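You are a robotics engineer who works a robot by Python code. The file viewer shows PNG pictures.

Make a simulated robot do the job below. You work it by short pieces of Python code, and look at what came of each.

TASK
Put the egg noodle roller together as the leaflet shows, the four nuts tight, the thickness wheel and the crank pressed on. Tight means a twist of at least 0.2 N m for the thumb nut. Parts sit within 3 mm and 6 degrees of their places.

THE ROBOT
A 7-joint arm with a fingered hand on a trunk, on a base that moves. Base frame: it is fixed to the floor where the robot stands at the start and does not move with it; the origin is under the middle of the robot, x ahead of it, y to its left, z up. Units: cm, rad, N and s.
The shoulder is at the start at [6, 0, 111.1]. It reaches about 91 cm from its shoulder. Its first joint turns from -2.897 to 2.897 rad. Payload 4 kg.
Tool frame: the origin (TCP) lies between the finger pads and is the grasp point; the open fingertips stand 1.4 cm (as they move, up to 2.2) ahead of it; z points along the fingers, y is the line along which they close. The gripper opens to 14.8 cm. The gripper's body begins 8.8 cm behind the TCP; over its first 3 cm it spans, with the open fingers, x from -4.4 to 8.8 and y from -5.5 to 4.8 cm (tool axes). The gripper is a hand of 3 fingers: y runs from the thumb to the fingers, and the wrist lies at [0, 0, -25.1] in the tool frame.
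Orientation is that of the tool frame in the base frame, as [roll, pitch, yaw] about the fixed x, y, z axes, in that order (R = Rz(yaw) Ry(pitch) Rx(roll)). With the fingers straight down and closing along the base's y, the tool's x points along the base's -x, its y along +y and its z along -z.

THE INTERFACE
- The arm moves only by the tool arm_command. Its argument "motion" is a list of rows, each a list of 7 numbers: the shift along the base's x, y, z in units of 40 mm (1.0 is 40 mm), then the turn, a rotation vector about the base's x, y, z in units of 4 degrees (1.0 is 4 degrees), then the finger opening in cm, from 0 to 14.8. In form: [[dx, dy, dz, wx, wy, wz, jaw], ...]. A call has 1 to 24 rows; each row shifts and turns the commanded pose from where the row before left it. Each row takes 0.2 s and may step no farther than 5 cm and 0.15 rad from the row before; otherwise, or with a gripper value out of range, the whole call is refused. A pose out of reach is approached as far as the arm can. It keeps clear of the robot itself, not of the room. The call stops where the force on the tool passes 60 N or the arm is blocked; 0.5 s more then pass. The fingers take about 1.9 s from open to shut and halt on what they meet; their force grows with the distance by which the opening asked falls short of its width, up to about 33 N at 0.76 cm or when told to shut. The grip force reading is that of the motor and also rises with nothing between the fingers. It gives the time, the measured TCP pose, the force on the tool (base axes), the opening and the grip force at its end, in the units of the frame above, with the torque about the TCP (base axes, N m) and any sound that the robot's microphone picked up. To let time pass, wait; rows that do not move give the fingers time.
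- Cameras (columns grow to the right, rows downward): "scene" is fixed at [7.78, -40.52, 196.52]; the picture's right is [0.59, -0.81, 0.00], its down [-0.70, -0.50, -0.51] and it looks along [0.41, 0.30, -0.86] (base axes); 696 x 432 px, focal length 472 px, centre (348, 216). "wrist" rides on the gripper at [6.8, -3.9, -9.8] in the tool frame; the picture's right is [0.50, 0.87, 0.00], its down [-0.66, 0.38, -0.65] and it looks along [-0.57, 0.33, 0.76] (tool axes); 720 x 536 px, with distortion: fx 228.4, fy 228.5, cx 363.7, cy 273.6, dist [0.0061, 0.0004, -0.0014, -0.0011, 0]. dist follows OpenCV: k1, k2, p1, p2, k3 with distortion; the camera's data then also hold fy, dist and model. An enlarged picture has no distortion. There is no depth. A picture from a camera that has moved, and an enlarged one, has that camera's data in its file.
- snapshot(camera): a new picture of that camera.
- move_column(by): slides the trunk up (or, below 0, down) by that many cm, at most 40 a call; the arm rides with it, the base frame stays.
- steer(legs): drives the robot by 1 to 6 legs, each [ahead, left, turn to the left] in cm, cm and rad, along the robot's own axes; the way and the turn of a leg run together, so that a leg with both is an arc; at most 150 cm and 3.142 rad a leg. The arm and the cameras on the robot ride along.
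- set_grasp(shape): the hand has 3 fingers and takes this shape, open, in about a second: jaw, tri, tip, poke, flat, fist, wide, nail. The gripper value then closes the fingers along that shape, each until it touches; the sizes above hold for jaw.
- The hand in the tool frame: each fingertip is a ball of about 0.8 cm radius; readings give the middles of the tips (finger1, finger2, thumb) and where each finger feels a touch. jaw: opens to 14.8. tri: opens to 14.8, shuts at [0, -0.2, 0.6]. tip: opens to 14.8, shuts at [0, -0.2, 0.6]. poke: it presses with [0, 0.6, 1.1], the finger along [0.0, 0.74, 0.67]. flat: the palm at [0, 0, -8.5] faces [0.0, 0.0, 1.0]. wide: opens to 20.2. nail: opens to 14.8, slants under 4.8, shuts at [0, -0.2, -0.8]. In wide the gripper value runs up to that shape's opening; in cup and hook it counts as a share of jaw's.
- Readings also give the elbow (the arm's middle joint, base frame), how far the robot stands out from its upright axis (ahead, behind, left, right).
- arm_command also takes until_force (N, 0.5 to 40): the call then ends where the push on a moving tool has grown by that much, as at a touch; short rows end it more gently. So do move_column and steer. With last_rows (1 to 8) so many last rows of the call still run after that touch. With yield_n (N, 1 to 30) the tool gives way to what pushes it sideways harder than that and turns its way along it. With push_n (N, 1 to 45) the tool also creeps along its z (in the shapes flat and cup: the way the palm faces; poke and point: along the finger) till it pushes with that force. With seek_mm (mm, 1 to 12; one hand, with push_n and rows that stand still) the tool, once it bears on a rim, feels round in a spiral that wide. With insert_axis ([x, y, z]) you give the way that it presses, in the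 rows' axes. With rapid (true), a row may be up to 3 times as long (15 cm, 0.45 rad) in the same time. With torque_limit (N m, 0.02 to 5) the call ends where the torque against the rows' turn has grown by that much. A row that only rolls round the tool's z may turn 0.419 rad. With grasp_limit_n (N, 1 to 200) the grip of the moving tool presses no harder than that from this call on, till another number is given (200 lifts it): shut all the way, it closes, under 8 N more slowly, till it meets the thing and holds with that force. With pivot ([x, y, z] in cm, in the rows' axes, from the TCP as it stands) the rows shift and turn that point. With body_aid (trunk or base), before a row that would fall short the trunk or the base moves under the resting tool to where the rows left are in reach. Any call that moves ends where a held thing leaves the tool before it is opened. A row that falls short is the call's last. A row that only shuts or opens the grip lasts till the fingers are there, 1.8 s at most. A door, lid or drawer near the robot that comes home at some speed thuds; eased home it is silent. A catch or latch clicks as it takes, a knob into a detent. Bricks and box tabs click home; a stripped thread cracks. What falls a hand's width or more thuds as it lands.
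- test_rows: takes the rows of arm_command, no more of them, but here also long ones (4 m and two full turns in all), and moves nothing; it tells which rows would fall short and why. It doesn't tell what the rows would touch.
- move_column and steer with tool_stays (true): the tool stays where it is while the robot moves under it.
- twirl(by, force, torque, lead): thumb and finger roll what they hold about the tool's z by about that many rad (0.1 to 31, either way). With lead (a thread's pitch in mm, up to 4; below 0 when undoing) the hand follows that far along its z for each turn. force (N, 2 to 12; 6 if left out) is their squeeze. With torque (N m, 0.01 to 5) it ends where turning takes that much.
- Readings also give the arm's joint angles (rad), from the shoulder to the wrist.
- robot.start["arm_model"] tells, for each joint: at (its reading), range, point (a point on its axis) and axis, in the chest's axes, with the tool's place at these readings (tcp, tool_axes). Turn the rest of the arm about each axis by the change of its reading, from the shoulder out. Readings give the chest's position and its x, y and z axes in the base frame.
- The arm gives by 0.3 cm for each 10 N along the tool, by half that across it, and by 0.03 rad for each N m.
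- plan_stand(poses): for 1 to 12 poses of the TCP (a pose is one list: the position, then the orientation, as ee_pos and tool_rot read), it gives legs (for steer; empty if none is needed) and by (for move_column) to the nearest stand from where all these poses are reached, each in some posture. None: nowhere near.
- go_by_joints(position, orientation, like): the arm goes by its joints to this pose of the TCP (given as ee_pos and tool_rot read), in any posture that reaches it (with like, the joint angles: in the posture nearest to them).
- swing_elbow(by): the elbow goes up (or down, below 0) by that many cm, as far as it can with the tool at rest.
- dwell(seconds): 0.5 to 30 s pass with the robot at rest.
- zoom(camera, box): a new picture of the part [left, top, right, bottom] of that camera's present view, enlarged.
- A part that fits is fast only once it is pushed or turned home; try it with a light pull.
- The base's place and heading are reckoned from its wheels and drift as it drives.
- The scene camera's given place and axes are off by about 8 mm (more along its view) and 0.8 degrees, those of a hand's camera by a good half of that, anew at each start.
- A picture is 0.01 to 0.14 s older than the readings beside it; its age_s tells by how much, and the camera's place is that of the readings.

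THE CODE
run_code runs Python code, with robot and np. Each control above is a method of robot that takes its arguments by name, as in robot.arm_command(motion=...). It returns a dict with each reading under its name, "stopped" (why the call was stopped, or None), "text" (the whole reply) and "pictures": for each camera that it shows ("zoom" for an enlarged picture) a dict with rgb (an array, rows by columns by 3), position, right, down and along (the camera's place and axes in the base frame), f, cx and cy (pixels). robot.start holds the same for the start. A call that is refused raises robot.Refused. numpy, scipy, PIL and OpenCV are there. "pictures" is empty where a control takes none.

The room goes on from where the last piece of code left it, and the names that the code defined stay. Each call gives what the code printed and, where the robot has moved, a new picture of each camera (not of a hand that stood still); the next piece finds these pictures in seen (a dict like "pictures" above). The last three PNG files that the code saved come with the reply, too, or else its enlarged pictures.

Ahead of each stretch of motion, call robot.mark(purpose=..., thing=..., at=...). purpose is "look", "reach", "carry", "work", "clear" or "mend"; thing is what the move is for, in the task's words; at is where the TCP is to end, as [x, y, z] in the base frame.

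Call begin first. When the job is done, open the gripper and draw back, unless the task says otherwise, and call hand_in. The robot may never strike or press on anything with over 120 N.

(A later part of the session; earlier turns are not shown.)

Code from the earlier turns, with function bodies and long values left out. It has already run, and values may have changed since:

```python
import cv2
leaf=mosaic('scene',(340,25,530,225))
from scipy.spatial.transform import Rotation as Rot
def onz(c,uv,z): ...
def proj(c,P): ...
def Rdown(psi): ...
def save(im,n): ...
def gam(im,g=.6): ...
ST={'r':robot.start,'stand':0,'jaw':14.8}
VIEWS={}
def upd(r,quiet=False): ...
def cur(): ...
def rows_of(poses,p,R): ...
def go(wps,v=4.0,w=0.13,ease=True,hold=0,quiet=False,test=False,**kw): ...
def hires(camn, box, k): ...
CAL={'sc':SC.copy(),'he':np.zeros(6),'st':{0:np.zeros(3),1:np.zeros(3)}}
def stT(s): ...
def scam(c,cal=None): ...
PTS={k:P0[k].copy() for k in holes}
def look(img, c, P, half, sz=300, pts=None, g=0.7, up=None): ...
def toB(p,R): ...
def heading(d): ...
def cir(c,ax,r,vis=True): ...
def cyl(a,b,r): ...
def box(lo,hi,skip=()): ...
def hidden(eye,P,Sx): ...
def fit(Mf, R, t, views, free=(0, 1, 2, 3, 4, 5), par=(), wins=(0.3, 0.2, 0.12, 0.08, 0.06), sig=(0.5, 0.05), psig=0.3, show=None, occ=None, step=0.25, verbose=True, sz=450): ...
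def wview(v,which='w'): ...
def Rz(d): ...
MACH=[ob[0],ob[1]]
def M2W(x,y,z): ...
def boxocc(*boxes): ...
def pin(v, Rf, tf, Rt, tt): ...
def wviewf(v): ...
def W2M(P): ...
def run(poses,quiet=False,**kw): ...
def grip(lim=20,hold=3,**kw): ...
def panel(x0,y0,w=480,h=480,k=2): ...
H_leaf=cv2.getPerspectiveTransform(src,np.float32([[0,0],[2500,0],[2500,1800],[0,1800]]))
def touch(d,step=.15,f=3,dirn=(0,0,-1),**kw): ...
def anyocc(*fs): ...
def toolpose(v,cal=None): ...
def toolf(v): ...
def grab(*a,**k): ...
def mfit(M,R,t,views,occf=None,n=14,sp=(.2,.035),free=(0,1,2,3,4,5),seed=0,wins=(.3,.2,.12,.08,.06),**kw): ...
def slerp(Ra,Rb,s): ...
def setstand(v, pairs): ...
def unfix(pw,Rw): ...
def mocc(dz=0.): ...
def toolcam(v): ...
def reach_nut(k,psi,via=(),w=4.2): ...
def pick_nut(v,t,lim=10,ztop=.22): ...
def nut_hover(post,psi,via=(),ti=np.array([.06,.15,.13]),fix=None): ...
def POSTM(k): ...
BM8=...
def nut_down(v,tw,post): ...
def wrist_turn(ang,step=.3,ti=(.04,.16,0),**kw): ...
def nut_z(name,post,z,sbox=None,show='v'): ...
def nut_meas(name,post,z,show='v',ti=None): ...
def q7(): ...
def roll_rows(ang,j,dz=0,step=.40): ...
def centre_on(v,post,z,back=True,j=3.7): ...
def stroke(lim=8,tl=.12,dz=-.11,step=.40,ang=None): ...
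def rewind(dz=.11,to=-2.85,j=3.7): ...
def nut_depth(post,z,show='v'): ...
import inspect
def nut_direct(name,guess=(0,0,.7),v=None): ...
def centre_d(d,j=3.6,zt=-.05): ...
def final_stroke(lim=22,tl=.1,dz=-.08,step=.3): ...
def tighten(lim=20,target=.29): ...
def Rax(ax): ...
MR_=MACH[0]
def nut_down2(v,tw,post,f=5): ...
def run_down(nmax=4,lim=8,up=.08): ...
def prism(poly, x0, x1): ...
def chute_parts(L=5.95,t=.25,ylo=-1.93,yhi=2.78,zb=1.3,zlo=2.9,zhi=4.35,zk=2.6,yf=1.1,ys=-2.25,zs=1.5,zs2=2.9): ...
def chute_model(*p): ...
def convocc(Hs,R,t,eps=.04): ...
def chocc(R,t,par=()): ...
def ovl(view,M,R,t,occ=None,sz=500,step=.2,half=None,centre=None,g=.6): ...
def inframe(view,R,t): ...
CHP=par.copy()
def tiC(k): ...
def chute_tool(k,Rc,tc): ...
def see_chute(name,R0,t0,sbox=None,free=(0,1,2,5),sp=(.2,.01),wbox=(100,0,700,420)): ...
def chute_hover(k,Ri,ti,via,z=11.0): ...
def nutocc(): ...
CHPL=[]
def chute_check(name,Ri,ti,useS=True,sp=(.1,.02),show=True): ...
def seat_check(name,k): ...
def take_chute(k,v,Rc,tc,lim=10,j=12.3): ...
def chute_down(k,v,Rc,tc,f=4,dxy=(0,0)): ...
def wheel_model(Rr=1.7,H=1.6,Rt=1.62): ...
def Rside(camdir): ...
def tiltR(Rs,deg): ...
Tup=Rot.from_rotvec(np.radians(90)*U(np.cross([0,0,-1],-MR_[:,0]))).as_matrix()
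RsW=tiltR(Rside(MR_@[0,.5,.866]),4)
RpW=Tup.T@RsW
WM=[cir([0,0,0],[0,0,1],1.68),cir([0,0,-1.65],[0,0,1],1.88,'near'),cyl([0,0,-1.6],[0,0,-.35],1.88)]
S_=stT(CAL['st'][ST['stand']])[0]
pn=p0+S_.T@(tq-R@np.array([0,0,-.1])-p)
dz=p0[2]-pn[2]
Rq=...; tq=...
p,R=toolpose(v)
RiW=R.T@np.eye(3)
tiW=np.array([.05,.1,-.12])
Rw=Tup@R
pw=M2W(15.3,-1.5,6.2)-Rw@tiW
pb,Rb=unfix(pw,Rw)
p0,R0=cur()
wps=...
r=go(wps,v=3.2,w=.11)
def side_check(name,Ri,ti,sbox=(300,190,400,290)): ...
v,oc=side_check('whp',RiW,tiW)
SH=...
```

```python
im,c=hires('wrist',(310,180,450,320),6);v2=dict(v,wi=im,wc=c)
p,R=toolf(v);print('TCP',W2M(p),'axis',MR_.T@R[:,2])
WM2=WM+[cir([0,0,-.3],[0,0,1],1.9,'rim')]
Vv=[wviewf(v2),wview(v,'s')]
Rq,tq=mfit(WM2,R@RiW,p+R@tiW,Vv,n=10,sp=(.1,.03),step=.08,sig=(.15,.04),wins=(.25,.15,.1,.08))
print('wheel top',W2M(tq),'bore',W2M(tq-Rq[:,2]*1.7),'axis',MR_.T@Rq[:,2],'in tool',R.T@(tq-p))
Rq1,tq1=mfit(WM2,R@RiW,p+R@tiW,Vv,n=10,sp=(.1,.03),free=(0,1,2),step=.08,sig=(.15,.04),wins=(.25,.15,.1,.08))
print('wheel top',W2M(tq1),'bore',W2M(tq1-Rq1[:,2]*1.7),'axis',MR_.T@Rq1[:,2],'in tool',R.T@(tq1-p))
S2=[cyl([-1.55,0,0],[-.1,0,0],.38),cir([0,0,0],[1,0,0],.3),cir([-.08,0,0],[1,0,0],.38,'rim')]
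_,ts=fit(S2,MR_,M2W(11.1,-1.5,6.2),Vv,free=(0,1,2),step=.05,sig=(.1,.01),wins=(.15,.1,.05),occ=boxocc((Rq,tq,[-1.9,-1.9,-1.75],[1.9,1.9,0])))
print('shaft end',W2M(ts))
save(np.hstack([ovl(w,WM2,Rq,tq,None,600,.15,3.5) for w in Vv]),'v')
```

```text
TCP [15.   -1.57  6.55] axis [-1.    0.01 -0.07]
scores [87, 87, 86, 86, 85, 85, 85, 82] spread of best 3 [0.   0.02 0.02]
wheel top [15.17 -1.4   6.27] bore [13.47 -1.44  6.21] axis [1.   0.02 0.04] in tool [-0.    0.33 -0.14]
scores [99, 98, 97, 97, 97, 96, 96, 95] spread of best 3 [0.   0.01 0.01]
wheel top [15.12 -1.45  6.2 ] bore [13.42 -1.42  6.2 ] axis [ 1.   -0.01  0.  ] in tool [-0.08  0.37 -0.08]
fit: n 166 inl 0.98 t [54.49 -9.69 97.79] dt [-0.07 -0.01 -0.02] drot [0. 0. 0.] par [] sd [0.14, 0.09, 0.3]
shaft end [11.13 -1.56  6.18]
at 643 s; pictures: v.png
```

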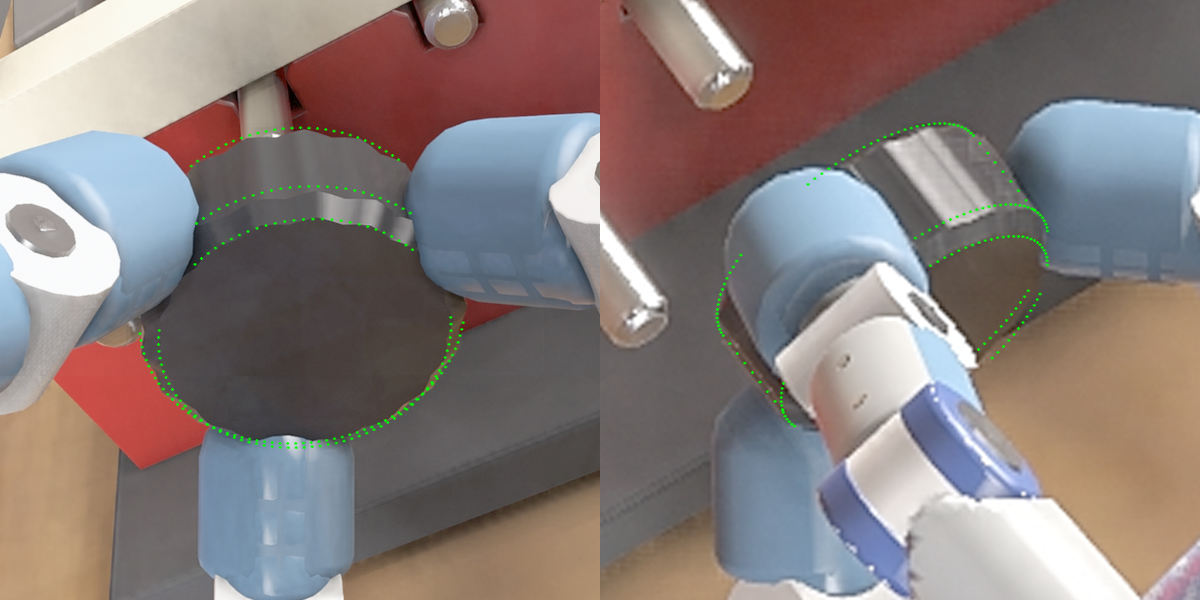

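```python
S_=stT(CAL['st'][ST['stand']])[0];MB=S_.T@MR_   # machine axes in the base frame
p0,R0=cur();PW0=p0.copy();robot.mark(purpose='work',thing='thickness wheel',at=(p0-MB[:,0]*3.4).tolist())
off=MB@np.array([0,-.12,-.01])
poses=[(p0+off*min(1,d/1.2)-MB[:,0]*d,R0,0) for d in [.5,1.1,1.6,1.95]+list(np.arange(2.15,3.8,.15))]
r=run(poses,until_force=6,grasp_limit_n=28)
def wpos(): 
    d=MB.T@(cur()[0]-PW0);F=MB.T@np.array(ST['r']['force']);print('inner face x %.2f'%(13.45+d[0]),'dy,dz',d[1:],'F(m)',F,ST['r']['fingertips'])
wpos()
v=grab('whq',wbox=(300,170,450,320),wk=5,sbox=(325,205,385,265))
save(np.hstack([gam(cv2.resize(v['wi'],(600,600))),gam(cv2.resize(v['si'],(600,600)))]),'v')
```

```text
t=646.7 p [54.61, -9.46, 98.1] psi -27.8 tilt 85.9 F [0.2, -1.7, 1.0] T [0.02, 0.02, -0.01] w 3.27 g 21.0 
    touch: [[1.57, 1.09, 0.39], [-1.69, 1.06, 0.42], [-0.04, -1.56, 0.36]]
    joints allow a turn about the tool's z of: [3.491, -2.443]
inner face x 9.86 dy,dz [-0.11 -0.04] F(m) [1.52 0.79 1.  ] [[1.91, 1.07, 0.36], [-1.9, 1.23, 0.42], [-0.05, -1.84, 0.4]]
at 647 s; pictures: scene, wrist, v.png
```

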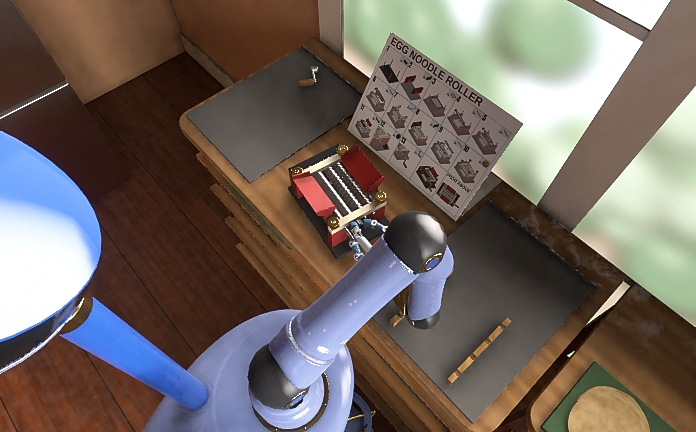

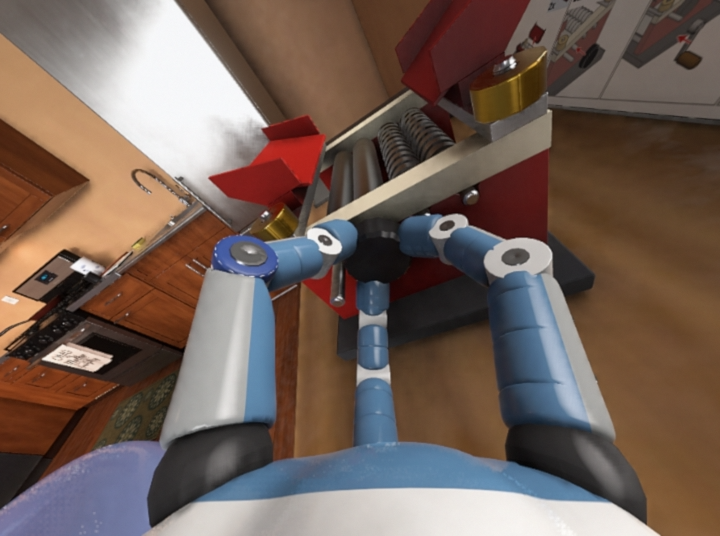

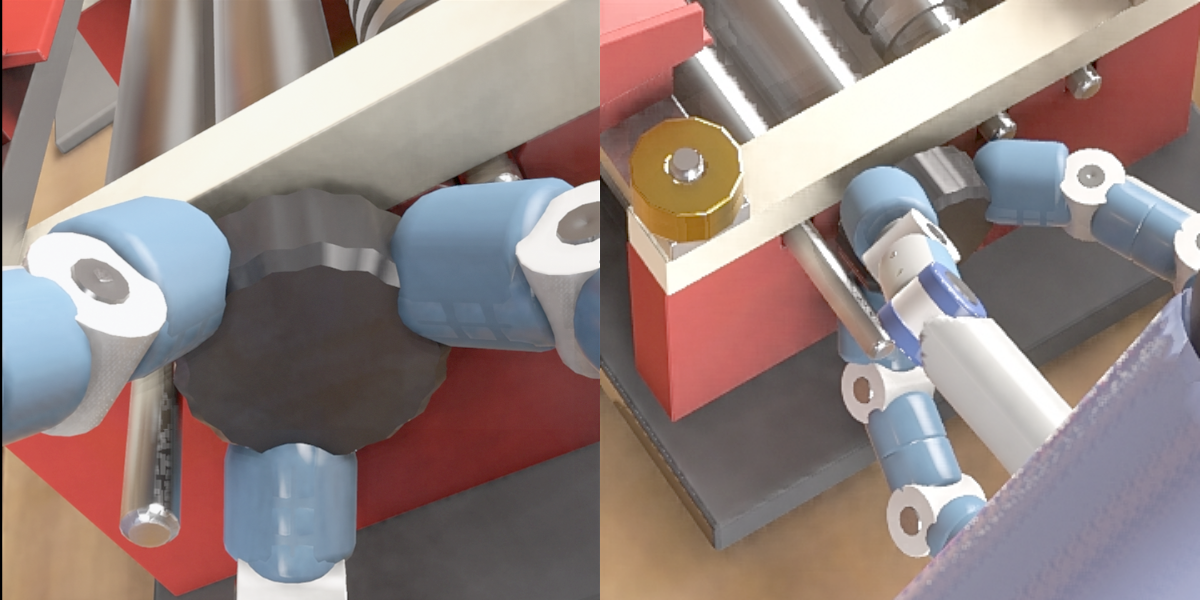

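```python
r=touch(1.0,.08,14,dirn=-MB[:,0]);wpos()
print(r['text'])
v=grab('whr',wbox=(300,170,450,320),wk=5,sbox=(325,205,385,265))
save(np.hstack([gam(cv2.resize(v['wi'],(600,600))),gam(cv2.resize(v['si'],(600,600)))]),'v')
```

```text
t=649.9 p [54.65, -9.22, 98.15] psi -28.2 tilt 85.9 F [-2.1, -5.5, 0.1] T [0.06, -0.02, -0.02] w 3.14 g 27.9 STOP: stopped in row 13: the force on the tool changed by as much as was asked; the commanded pose now lies on the row's line, as far along as the tool got
    touch: [[1.6, 1.13, 0.6], [-1.67, 1.14, 0.37], [-0.01, -1.52, 0.44]]
    joints allow a turn about the tool's z of: [3.491, -2.443]
    heard: snap
inner face x 9.62 dy,dz [-0.16  0.01] F(m) [ 5.89 -0.01  0.1 ] [[1.94, 1.21, 0.41], [-1.9, 1.23, 0.42], [-0.05, -1.84, 0.4]]
clock: 649.9
ee_pos: [54.65, -9.22, 98.15]
tool_rot: [-1.653, -0.52, -0.327]
force: [-2.1, -5.5, 0.1]
ft_torque: [0.06, -0.02, -0.02]
gripper_width: 3.14
gripper_force: 27.9
shape: tip
fingertips: [[1.94, 1.21, 0.41], [-1.9, 1.23, 0.42], [-0.05, -1.84, 0.4]]
touch: [[1.6, 1.13, 0.6], [-1.67, 1.14, 0.37], [-0.01, -1.52, 0.44]]
joint angles: [0.312, 0.806, -0.119, 2.3, 1.552, 1.587, -0.485]
elbow: [42.34, -28.06, 131.99]
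joints allow a turn about the tool's z of: [3.491, -2.443]
trunk travel left (down, up): [-54.8, 4.2]
robot x, y, heading: [10.47, -19.95, 0.012]
stands out: [48.7, 35.2, 32.1, 32.3]
chest position: [10.81, -20.04, 111.27]
chest axes: [[1.0, 0.0095, 0.0001], [-0.0095, 1.0, 0.0006], [-0.0001, -0.0006, 1.0]]
heard: snap
stopped in row 13: the force on the tool changed by as much as was asked; the commanded pose now lies on the row's line, as far along as the tool got
at 650 s; pictures: scene, wrist, v.png
```

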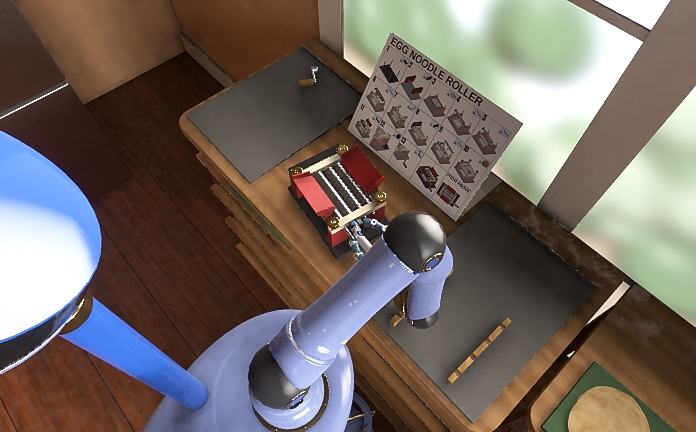

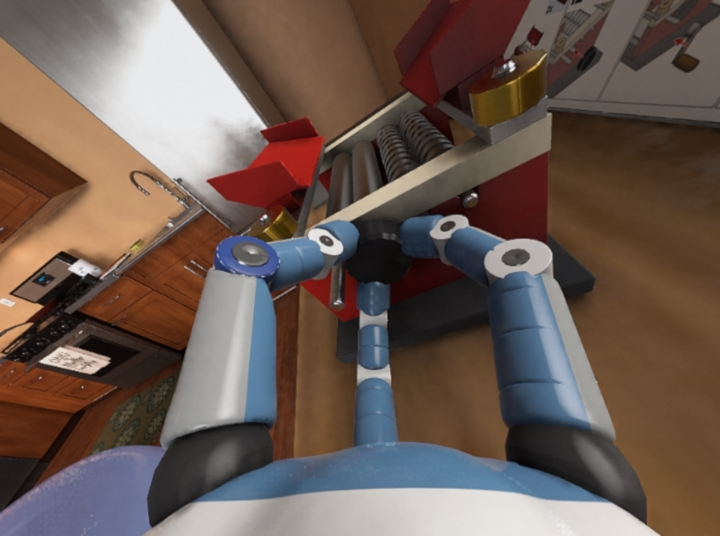

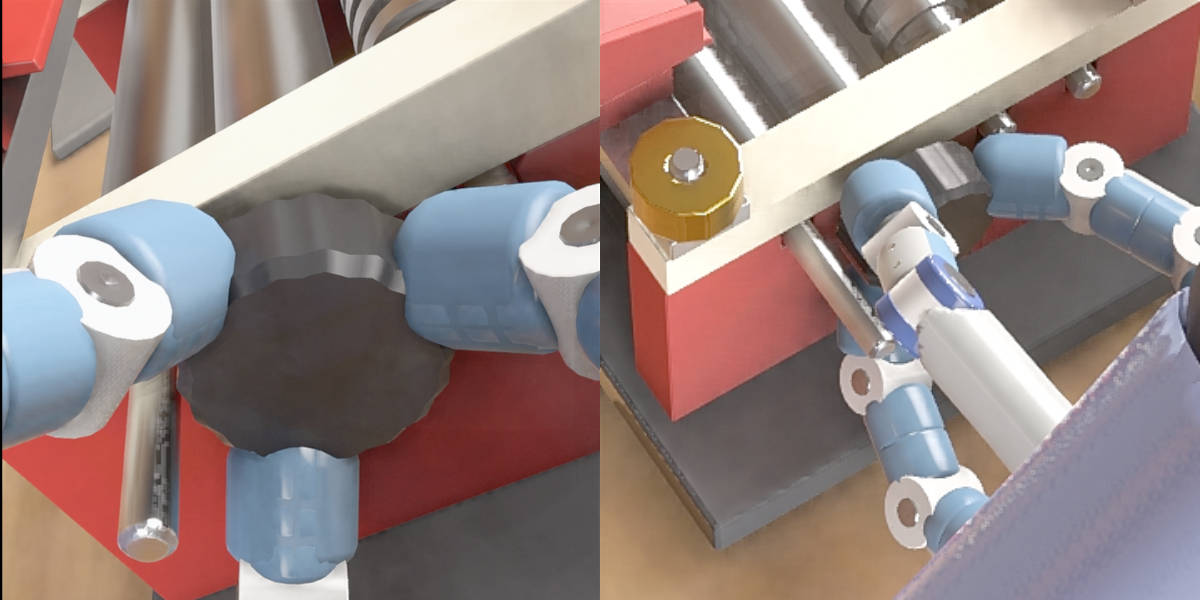

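```python
r=touch(.72,.08,9.5,dirn=MB[:,0]);wpos()
r=upd(robot.dwell(seconds=.5));wpos()
```

```text
t=652.2 p [54.36, -9.64, 98.17] psi -28.1 tilt 85.9 F [1.3, 2.6, -0.7] T [0.07, -0.06, -0.05] w 3.06 g 28.0 
    touch: [[1.64, 1.12, 0.6], [-1.58, 1.17, 0.36], [-0.04, -1.59, 0.5]]
    joints allow a turn about the tool's z of: [3.491, -2.443]
inner face x 10.11 dy,dz [-0.28  0.03] F(m) [-2.89  0.29 -0.7 ] [[1.94, 1.21, 0.41], [-1.9, 1.23, 0.42], [0.09, -1.79, 0.55]]
t=652.7 p [54.35, -9.63, 98.18] psi -28.1 tilt 85.9 F [1.5, 3.6, 0.6] T [0.1, -0.05, -0.04] w 3.02 g 28.0 
    mean force: [1.1, 2.59, -0.68]
    touch: [[1.56, 1.14, 0.64], [-1.65, 1.19, 0.41], [-0.04, -1.56, 0.48]]
inner face x 10.11 dy,dz [-0.3   0.04] F(m) [-3.9   0.12  0.6 ] [[1.94, 1.21, 0.41], [-1.9, 1.23, 0.42], [0.0, -1.76, 0.36]]
at 653 s; pictures: scene, wrist
```

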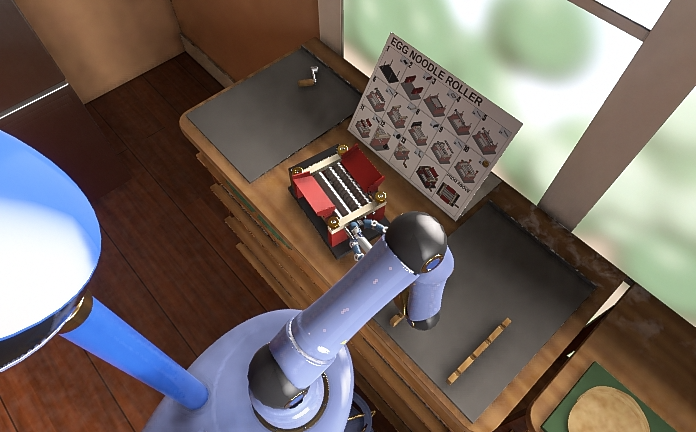

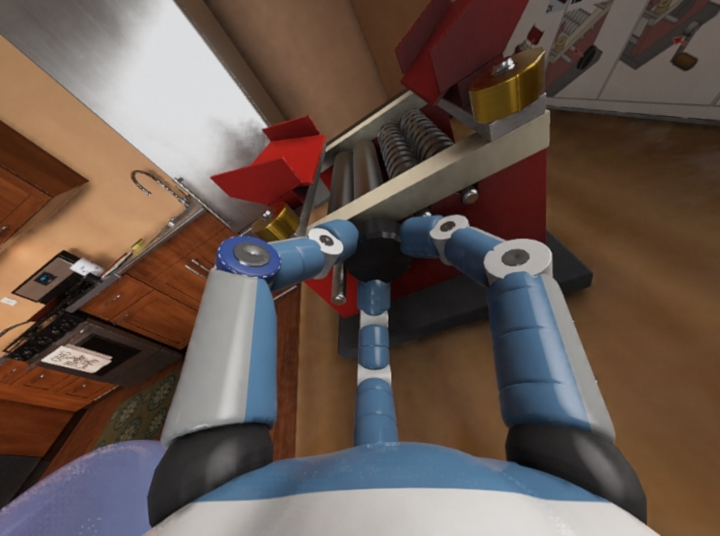

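```python
vK=grab('crS',wbox=None,sbox=(285,52,335,102))
Pc=np.array([91,35.5,91.7])
ims=[];names=[]
for k_,v_ in VIEWS.items():
    if 'wi' not in v_: continue
    try: w=wview(v_)
    except Exception as e: continue
    c=w[1];d=Pc-c['position']
    if d@c['along']<=0: continue
    u=proj(c,Pc[None])[0];H_,W_=w[0].shape[:2]
    if 20<u[0]<W_-20 and 20<u[1]<H_-20 and not hidden(c['position'],Pc[None],w[2])[0]:
        names.append((k_,round(float(np.linalg.norm(d)),1),round(float(c['f']/(d@c['along'])),1),v_['stand']))
print(names)
save(look(vK['si'],scam(vK['sc']),Pc,6,700)[0],'v')
```

```text
[('a0', 73.1, 16.0, 1), ('a1', 43.3, 23.4, 1), ('b0', 14.6, 64.6, 1), ('b0c', 14.6, 64.6, 1), ('v0', 24.1, 35.9, 3), ('k0', 24.1, 71.9, 3), ('v1', 23.9, 36.2, 3), ('v7', 50.5, 15.5, 3), ('n0', 30.9, 33.5, 3), ('n1', 30.9, 25.1, 3), ('n2', 29.5, 27.6, 3), ('n3', 29.6, 27.2, 3), ('n4', 29.6, 27.2, 3), ('m1', 12.5, 90.0, 3), ('NR3', 65.8, 16.2, 4), ('NLd2', 54.2, 14.4, 4), ('FLh', 46.3, 21.6, 4), ('FLc', 45.8, 21.9, 4), ('FLd', 45.4, 22.3, 4), ('whp', 71.5, 13.0, 4)]
at 653 s; pictures: v.png
```

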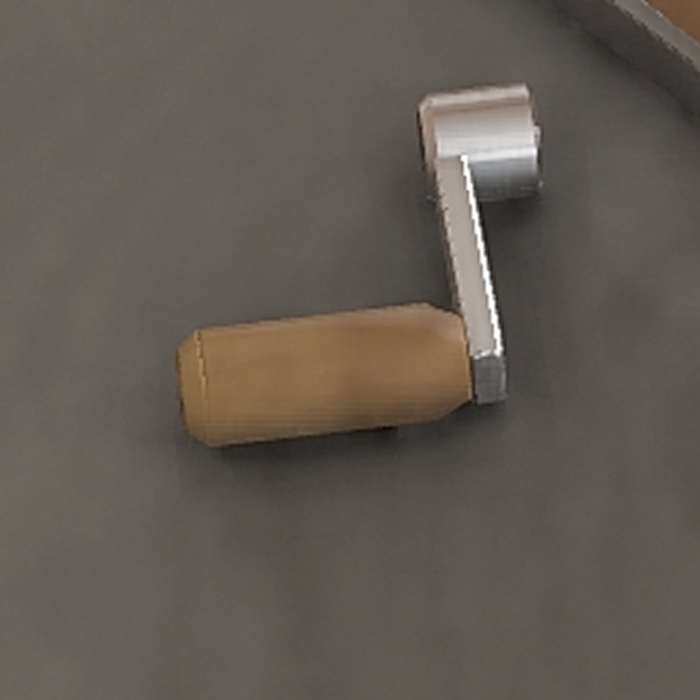

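```python
ims=[]
for k_ in ('b0c','k0','m1','n0','v1','FLh'):
    w=wview(VIEWS[k_]);ims.append(look(w[0],w[1],Pc,6,480)[0])
save(np.vstack([np.hstack(ims[:3]),np.hstack(ims[3:])]),'v')
print(leaf.shape,H_leaf)
save(cv2.resize(panel(0,0,2000,1500,1),(1000,750)),'v2')
```

```text
(1200, 1140, 3) [[   2.96    1.31 -959.64]
 [  -1.53    2.21  378.1 ]
 [   0.     -0.      1.  ]]
at 653 s; pictures: v.png, v2.png
```

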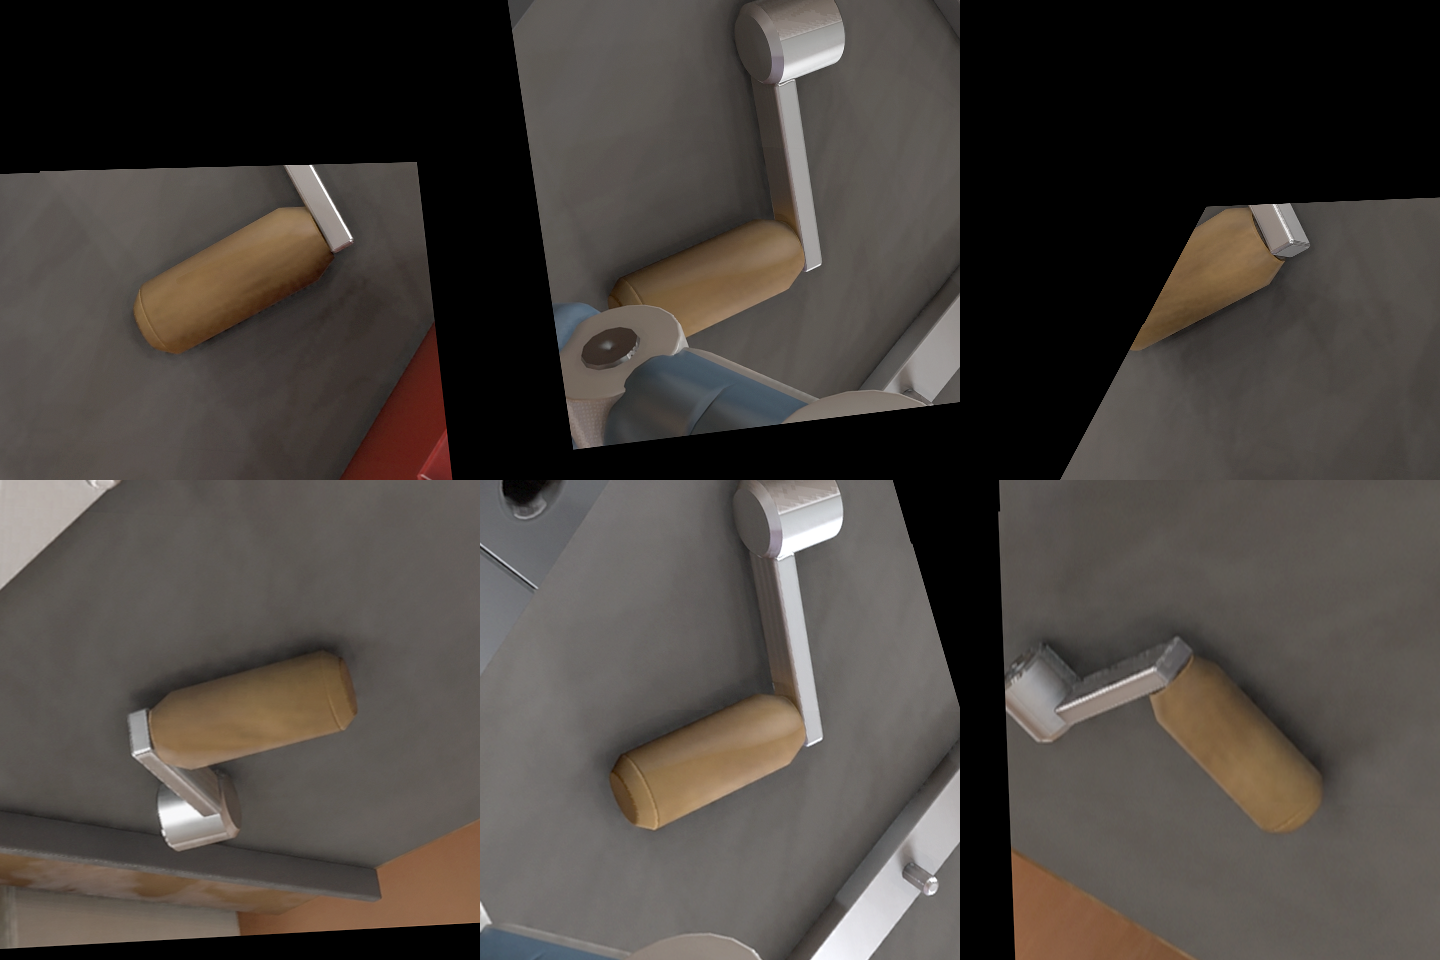

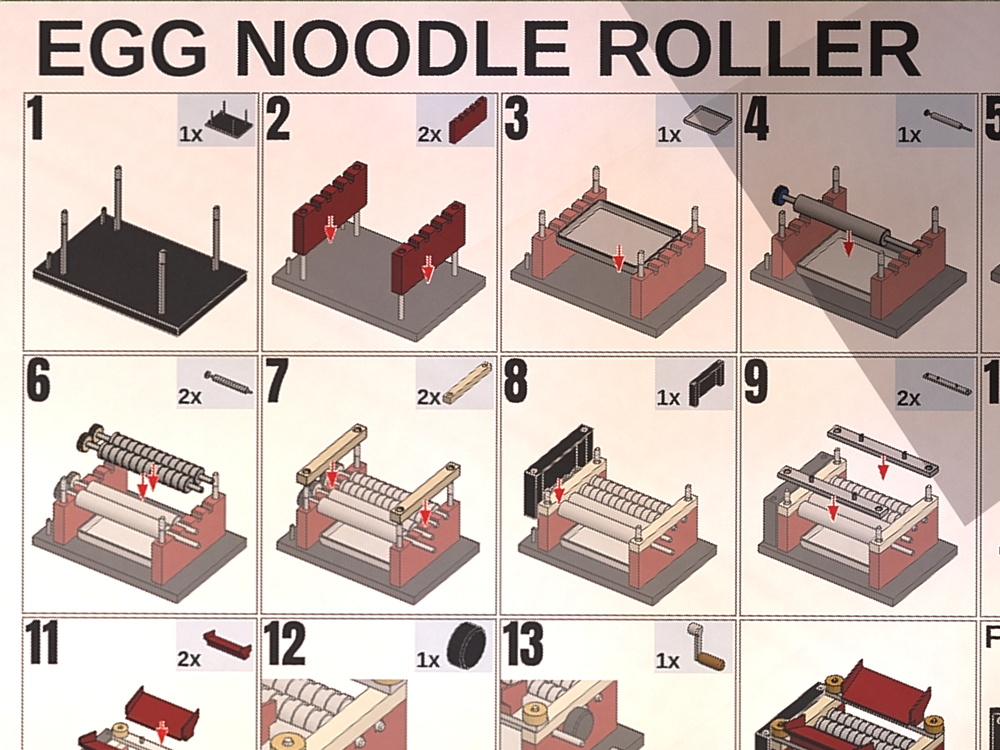

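```python
XA_=np.array([1.,0,0])
def crank_model(Lh=1.9,Rh=1.0,a0=1.15,a1=1.65,aw=.5,D=5.5,e=.5,h1=6.7,Rw=1.0,ch=.2):
    M=[cyl([.05,0,0],[Lh-ch,0,0],Rh),cir([0,0,0],-XA_,Rh,'rim'),cir([Lh,0,0],XA_,Rh-ch),cir([Lh-ch,0,0],XA_,Rh,'rim')]
    M+=box([a0,-aw,-D-e],[a1,aw,-Rh*.9],skip=[(0,-1,1),(0,1,1),(1,1,-1),(1,1,1)])
    M+=[cyl([a1+.75,0,-D],[h1-.45,0,-D],Rw),cir([h1-.42,0,-D],XA_,Rw,'rim'),cir([h1,0,-D],XA_,Rw*.66)]
    return M
def cylH(x0,x1,z,r,n=12):
    H=[(np.array([0,np.cos(a),np.sin(a)]),r+np.sin(a)*z) for a in np.linspace(0,2*np.pi,n,endpoint=False)]
    return H+[(XA_,x1),(-XA_,-x0)]
def crocc(R,t,par,eps=.07):
    Lh,Rh,a0,a1,aw,D,e,h1,Rw,ch=par
    return convocc([cylH(0,Lh-ch,0,Rh),cylH(a1+.4,h1-.3,-D,Rw),prism([(-aw,-D-e),(aw,-D-e),(aw,0),(-aw,0)],a0,a1)[1]],R,t,eps)
def Rlie(h):
    x=np.array([np.cos(np.radians(h)),np.sin(np.radians(h)),0]);y=np.array([0,0,1.]);return np.c_[x,y,np.cross(x,y)]
# first guess from the scene picture
imz,vc=look(vK['si'],scam(vK['sc']),Pc,6,700)
hb=onz(vc,(538,140),91.95);he=onz(vc,(178,392),91.95);hr=onz(vc,(470,358),91.95)
print(hb,he,hr,heading(he-hr),np.linalg.norm(he-hr))
Rk=Rlie(heading(he-hr));tk=hb.copy();print(Rk.T@(he-tk),Rk.T@(hr-tk))
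KP=np.array([1.9,1.0,1.15,1.65,.5,-(Rk.T@(he-tk))[2],.5,(Rk.T@(he-tk))[0],1.0,.2])
KV=[[wview(VIEWS[k_]),Rk,tk] for k_ in ('k0','v1','n0','FLh','FLc')]+[[wview(vK,'s'),Rk,tk]]
ims=[ovl(a[0],crank_model(*KP),a[1],a[2],crocc(a[1],a[2],KP),480) for a in KV]
save(np.vstack([np.hstack(ims[:3]),np.hstack(ims[3:])]),'v')
```

```text
[96.91 36.09 91.95] [88.25 37.02 91.95] [91.87 33.54 91.95] 136.0920697941248 5.0185746334038575
[ 6.88  0.   -5.34] [ 1.86  0.   -5.34]
at 653 s; pictures: v.png
```

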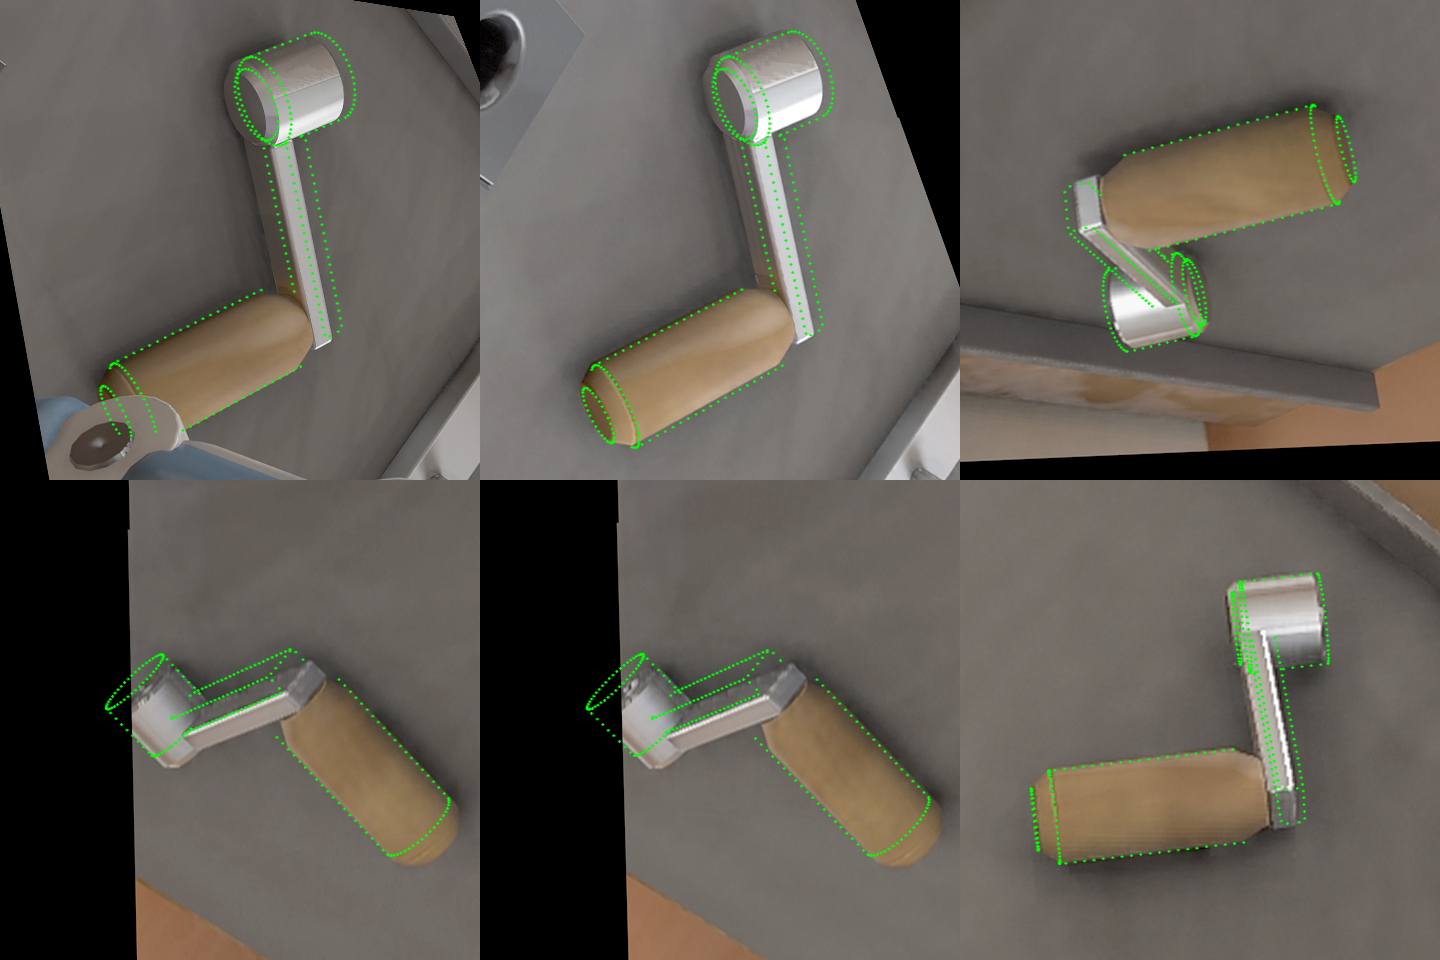

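```python
KV=[KV[i] for i in (0,1,2,5)]
for a in KV: a[2]=a[2]+a[1][:,0]*.12
KP=np.array([1.9,1.0,1.2,1.65,.5,5.34,.5,6.76,1.0,.2])
for it in range(6):
    KM=crank_model(*KP)
    for i,a in enumerate(KV):
        fr=(0,1,5) if i==3 else (0,1,2,5)
        a[1],a[2]=mfit(KM,a[1],a[2],[a[0]],occf=lambda R,t:crocc(R,t,KP),n=4,sp=(.08,.01),free=fr,wins=(.25,.15,.1,.06) if it<3 else (.12,.06,.04),step=.08,sig=(.3,.03)) if it in(0,3) else fit(KM,a[1],a[2],[a[0]],free=fr,occ=crocc(a[1],a[2],KP),wins=(.15,.08,.05),step=.08,verbose=False,sig=(.3,.03))
    _,_,KP=fit(crank_model,np.eye(3),np.zeros(3),[inframe(*a) for a in KV],free=(5,),par=KP,occ=crocc(np.eye(3),np.zeros(3),KP),wins=(.2,.1,.06) if it<3 else (.1,.05),step=.08,verbose=it==5,psig=.1)
for a in KV: print(a[2],heading(a[1][:,0]))
KM=crank_model(*KP)
ims=[ovl(a[0],KM,a[1],a[2],crocc(a[1],a[2],KP),600,.15) for a in KV]
save(np.vstack([np.hstack(ims[:2]),np.hstack(ims[2:])]),'v')
```

```text
scores [121, 120, 119, 118] spread of best 3 [0.01 0.03 0.04]
scores [164, 160, 160, 158] spread of best 3 [0.01 0.02 0.03]
scores [170, 169, 168, 166] spread of best 3 [0.04 0.02 0.02]
scores [161, 161, 158, 158] spread of best 3 [0.02 0.05 0.  ]
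scores [180, 180, 179, 51] spread of best 3 [0. 0. 0.]
scores [208, 208, 206, 61] spread of best 3 [0. 0. 0.]
scores [168, 167, 165, 77] spread of best 3 [0.04 0.02 0.03]
scores [171, 171, 170, 169] spread of best 3 [0.01 0.01 0.  ]
fit: n 2271 inl 0.97 t [0. 0. 0.] dt [0. 0. 0.] drot [ 0.    0.   -0.04] par [1.91 1.   1.22 1.81 0.53 5.39 0.63 6.73 1.   0.2 ] sd [0.08, 0.0, 0.0, 0.01, 0.0, 0.01, 0.01, 0.02, 0.01, 0.0, 0.01]
[96.74 36.29 91.91] 136.33474899887077
[96.85 36.29 91.85] 136.2859098917333
[97.24 36.45 91.73] 135.8451628017701
[96.9  36.25 91.95] 136.541178897855
at 653 s; pictures: v.png
```

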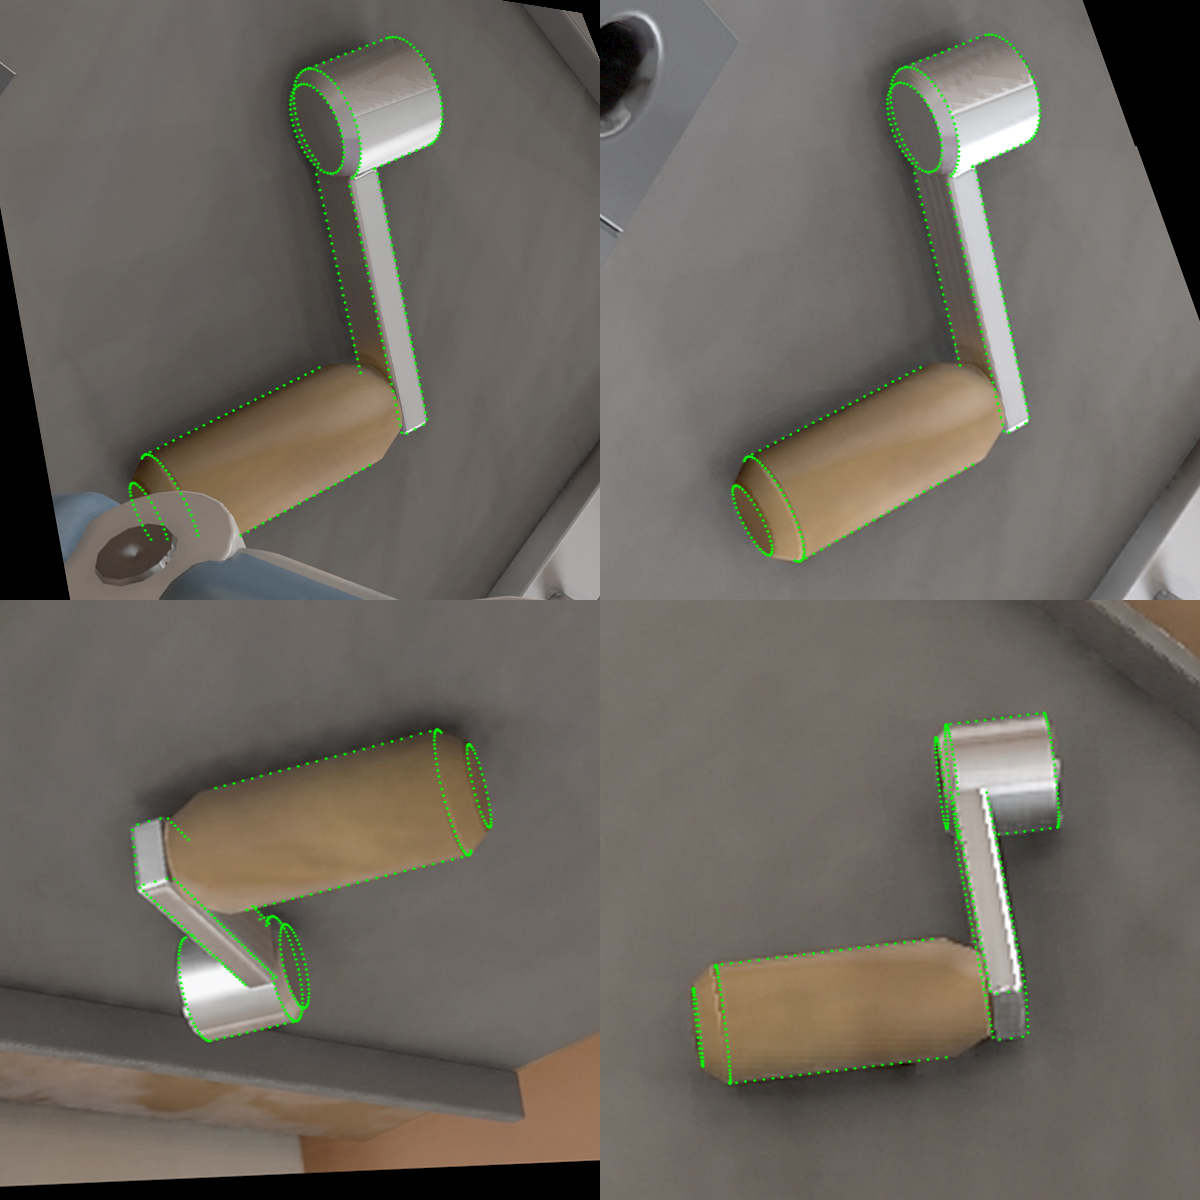

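```python
KL=(Rlie(136.3),np.array([96.85,36.28,91.92]))
# crank in the tool frame for the handle grip: finger 1 alone on the hub's side
RpK=Rdown(136.3-90-60);RiK=RpK.T@KL[0];f1=np.array([.866,.5,0])
tiK=(f1*.6+[0,0,.5])-RiK@np.array([4.35,0,-5.39])
def Rhang(deg): return MR_@Rot.from_rotvec([np.radians(90-deg),0,0]).as_matrix()   # arm deg below level, toward the back
print(RiK.round(2),tiK,MR_.T@Rhang(45)@[0,0,-1])
def ktool(Rc,tc,Ri=None,ti=None):
    Ri=RiK if Ri is None else Ri;ti=tiK if ti is None else ti;R=Rc@Ri.T;return tc-R@ti,R
pP,RP=ktool(*KL);p1,R1_=ktool(Rhang(48),M2W(11.9,-4.1,6.2))
R2_=tiltR(Rside(MR_@[0,.866,.5]),12);p2=M2W(13.5,-4.1,6.3)
print(pP,p1,p2,[ (MR_.T@R2_@np.array(f)).round(2) for f in ([.866,.5,0],[-.866,.5,0],[0,-1,0])])
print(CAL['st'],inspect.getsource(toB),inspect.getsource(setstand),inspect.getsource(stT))
def test_from(stand,way):
    x0,y0,h0=ST['r']['robot x, y, heading'];A=Rz(np.degrees(h0-stand[2]));p0,R0=cur()
    ps=[(A@(toB(p,R)[0]-[stand[0],stand[1],0])+[x0,y0,0],A@toB(p,R)[1],3) for p,R in way]
    return robot.test_rows(motion=rows_of([(p0+[0,-5,15],R0,3),(np.array([60,-20,112.]),Rdown(-20),3)]+ps,p0,R0))['text'].split('\n')[:-1]
ex=MR_[:,0]
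wayP=[(pP+[0,0,6],RP),(pP,RP)]
way1=[(np.array([68,5,113.]),Rdown(45)),(p1+ex*3+[0,0,9],slerp(Rdown(98),R1_,.6)),(p1+ex*3,R1_),(p1,R1_),(p1+ex*2-R1_[:,2]*4,R1_),(p2+ex*4+[1,0,3],slerp(R1_,R2_,.6)),(p2+ex*3,R2_),(p2-ex*.5,R2_)]
for s in ((20.2,22,0),(21,26,0),(21,26,-.3),(22.3,32,0)):
    print(s,test_from(s,wayP),test_from(s,way1))
for s in ((15,0,0),(12.6,-10,0)): print(s,test_from(s,way1))
```

```text
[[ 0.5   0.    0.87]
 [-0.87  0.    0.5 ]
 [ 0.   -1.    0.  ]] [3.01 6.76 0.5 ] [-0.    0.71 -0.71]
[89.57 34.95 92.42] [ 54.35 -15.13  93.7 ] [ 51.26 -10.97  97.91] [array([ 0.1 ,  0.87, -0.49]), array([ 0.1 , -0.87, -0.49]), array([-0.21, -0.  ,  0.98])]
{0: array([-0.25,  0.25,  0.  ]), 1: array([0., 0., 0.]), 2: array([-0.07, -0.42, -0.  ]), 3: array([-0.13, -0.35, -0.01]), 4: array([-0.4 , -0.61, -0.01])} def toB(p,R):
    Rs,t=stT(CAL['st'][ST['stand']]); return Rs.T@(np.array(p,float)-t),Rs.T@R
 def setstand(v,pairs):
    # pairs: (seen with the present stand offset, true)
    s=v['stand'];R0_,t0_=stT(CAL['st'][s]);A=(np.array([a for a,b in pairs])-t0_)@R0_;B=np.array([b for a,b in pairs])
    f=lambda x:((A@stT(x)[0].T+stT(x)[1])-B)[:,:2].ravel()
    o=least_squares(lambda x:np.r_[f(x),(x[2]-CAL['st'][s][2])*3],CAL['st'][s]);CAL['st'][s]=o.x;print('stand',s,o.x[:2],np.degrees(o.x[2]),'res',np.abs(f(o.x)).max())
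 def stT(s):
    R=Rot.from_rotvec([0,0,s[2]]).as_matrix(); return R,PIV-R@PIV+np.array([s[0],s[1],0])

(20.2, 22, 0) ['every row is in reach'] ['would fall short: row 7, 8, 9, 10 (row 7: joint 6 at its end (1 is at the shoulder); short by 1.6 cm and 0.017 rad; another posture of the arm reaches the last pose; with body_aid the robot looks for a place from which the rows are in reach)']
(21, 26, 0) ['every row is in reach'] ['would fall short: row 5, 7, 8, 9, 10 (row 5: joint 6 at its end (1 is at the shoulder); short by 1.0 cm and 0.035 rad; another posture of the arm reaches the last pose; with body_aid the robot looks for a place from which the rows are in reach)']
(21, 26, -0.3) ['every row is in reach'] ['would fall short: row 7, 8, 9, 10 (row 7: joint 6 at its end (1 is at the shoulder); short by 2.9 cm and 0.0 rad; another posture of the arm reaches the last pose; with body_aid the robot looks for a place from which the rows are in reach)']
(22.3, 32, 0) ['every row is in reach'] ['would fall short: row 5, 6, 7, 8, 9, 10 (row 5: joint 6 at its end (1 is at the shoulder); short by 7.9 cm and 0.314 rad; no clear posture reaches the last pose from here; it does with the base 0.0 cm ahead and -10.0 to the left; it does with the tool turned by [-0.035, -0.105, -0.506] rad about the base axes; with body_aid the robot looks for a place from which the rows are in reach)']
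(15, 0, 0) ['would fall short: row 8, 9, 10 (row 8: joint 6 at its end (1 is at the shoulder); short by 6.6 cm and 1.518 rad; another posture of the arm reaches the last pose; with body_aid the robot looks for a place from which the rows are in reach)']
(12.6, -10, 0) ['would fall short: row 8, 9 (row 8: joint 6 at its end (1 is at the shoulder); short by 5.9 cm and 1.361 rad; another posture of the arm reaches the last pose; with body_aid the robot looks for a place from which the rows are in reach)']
at 653 s; pictures: scene, wrist
```

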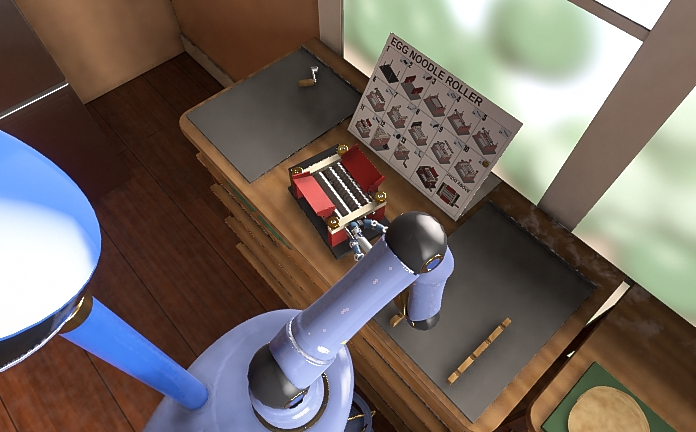

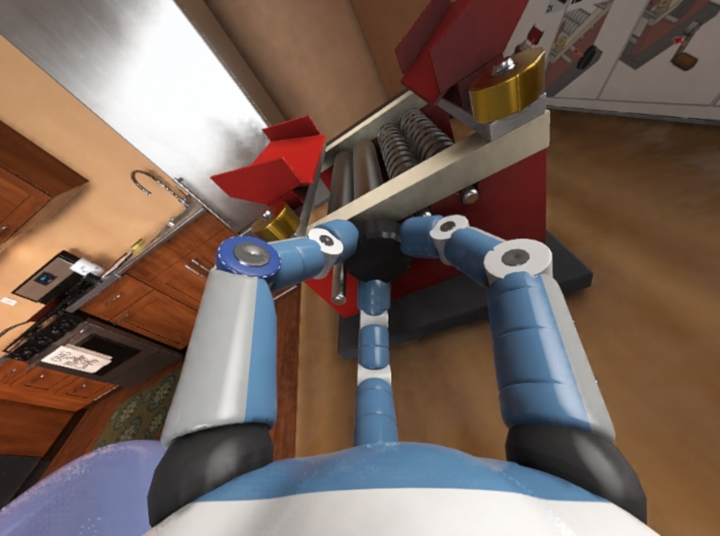

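```python
def ways(delta,tl):
    p1,R1_=ktool(Rhang(delta),M2W(11.9,-4.1,6.2));R2_=tiltR(Rside(MR_@[0,-.866,.5]),tl)
    return [(np.array([68,5,113.]),Rdown(45)),(p1+ex*3+[0,0,9],slerp(Rdown(98),R1_,.6)),(p1+ex*3,R1_),(p1,R1_),(p1+ex*1-R1_[:,2]*3,R1_),(p2+ex*7+[2,0,2],slerp(R1_,R2_,.4)),(p2+ex*5+[1,0,1],slerp(R1_,R2_,.75)),(p2+ex*3,R2_),(p2-ex*.5,R2_)]
for s in ((20.2,22,0),(21,26,0),(15,0,0),(12.6,-10,0)):
    for d_,tl in ((48,12),(40,20)):
        print(s,d_,tl,[x[:130] for x in test_from(s,ways(d_,tl))])
```

```text
(20.2, 22, 0) 48 12 ['would fall short: row 7, 8, 9, 10, 11 (row 7: joint 6 at its end (1 is at the shoulder); short by 0.6 cm and 0.0 rad; another post']
(20.2, 22, 0) 40 20 ['would fall short: row 8, 9, 10, 11 (row 8: joint 6 at its end (1 is at the shoulder); short by 4.4 cm and 0.471 rad; another postu']
(21, 26, 0) 48 12 ['would fall short: row 5, 7, 8, 9, 10, 11 (row 5: joint 6 at its end (1 is at the shoulder); short by 1.0 cm and 0.035 rad; another']
(21, 26, 0) 40 20 ['would fall short: row 8, 9, 10, 11 (row 8: joint 6 at its end (1 is at the shoulder); short by 6.2 cm and 0.628 rad; another postu']
(15, 0, 0) 48 12 ['every row is in reach']
(15, 0, 0) 40 20 ['every row is in reach']
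(12.6, -10, 0) 48 12 ['every row is in reach']
(12.6, -10, 0) 40 20 ['every row is in reach']
at 653 s; pictures: scene, wrist
```

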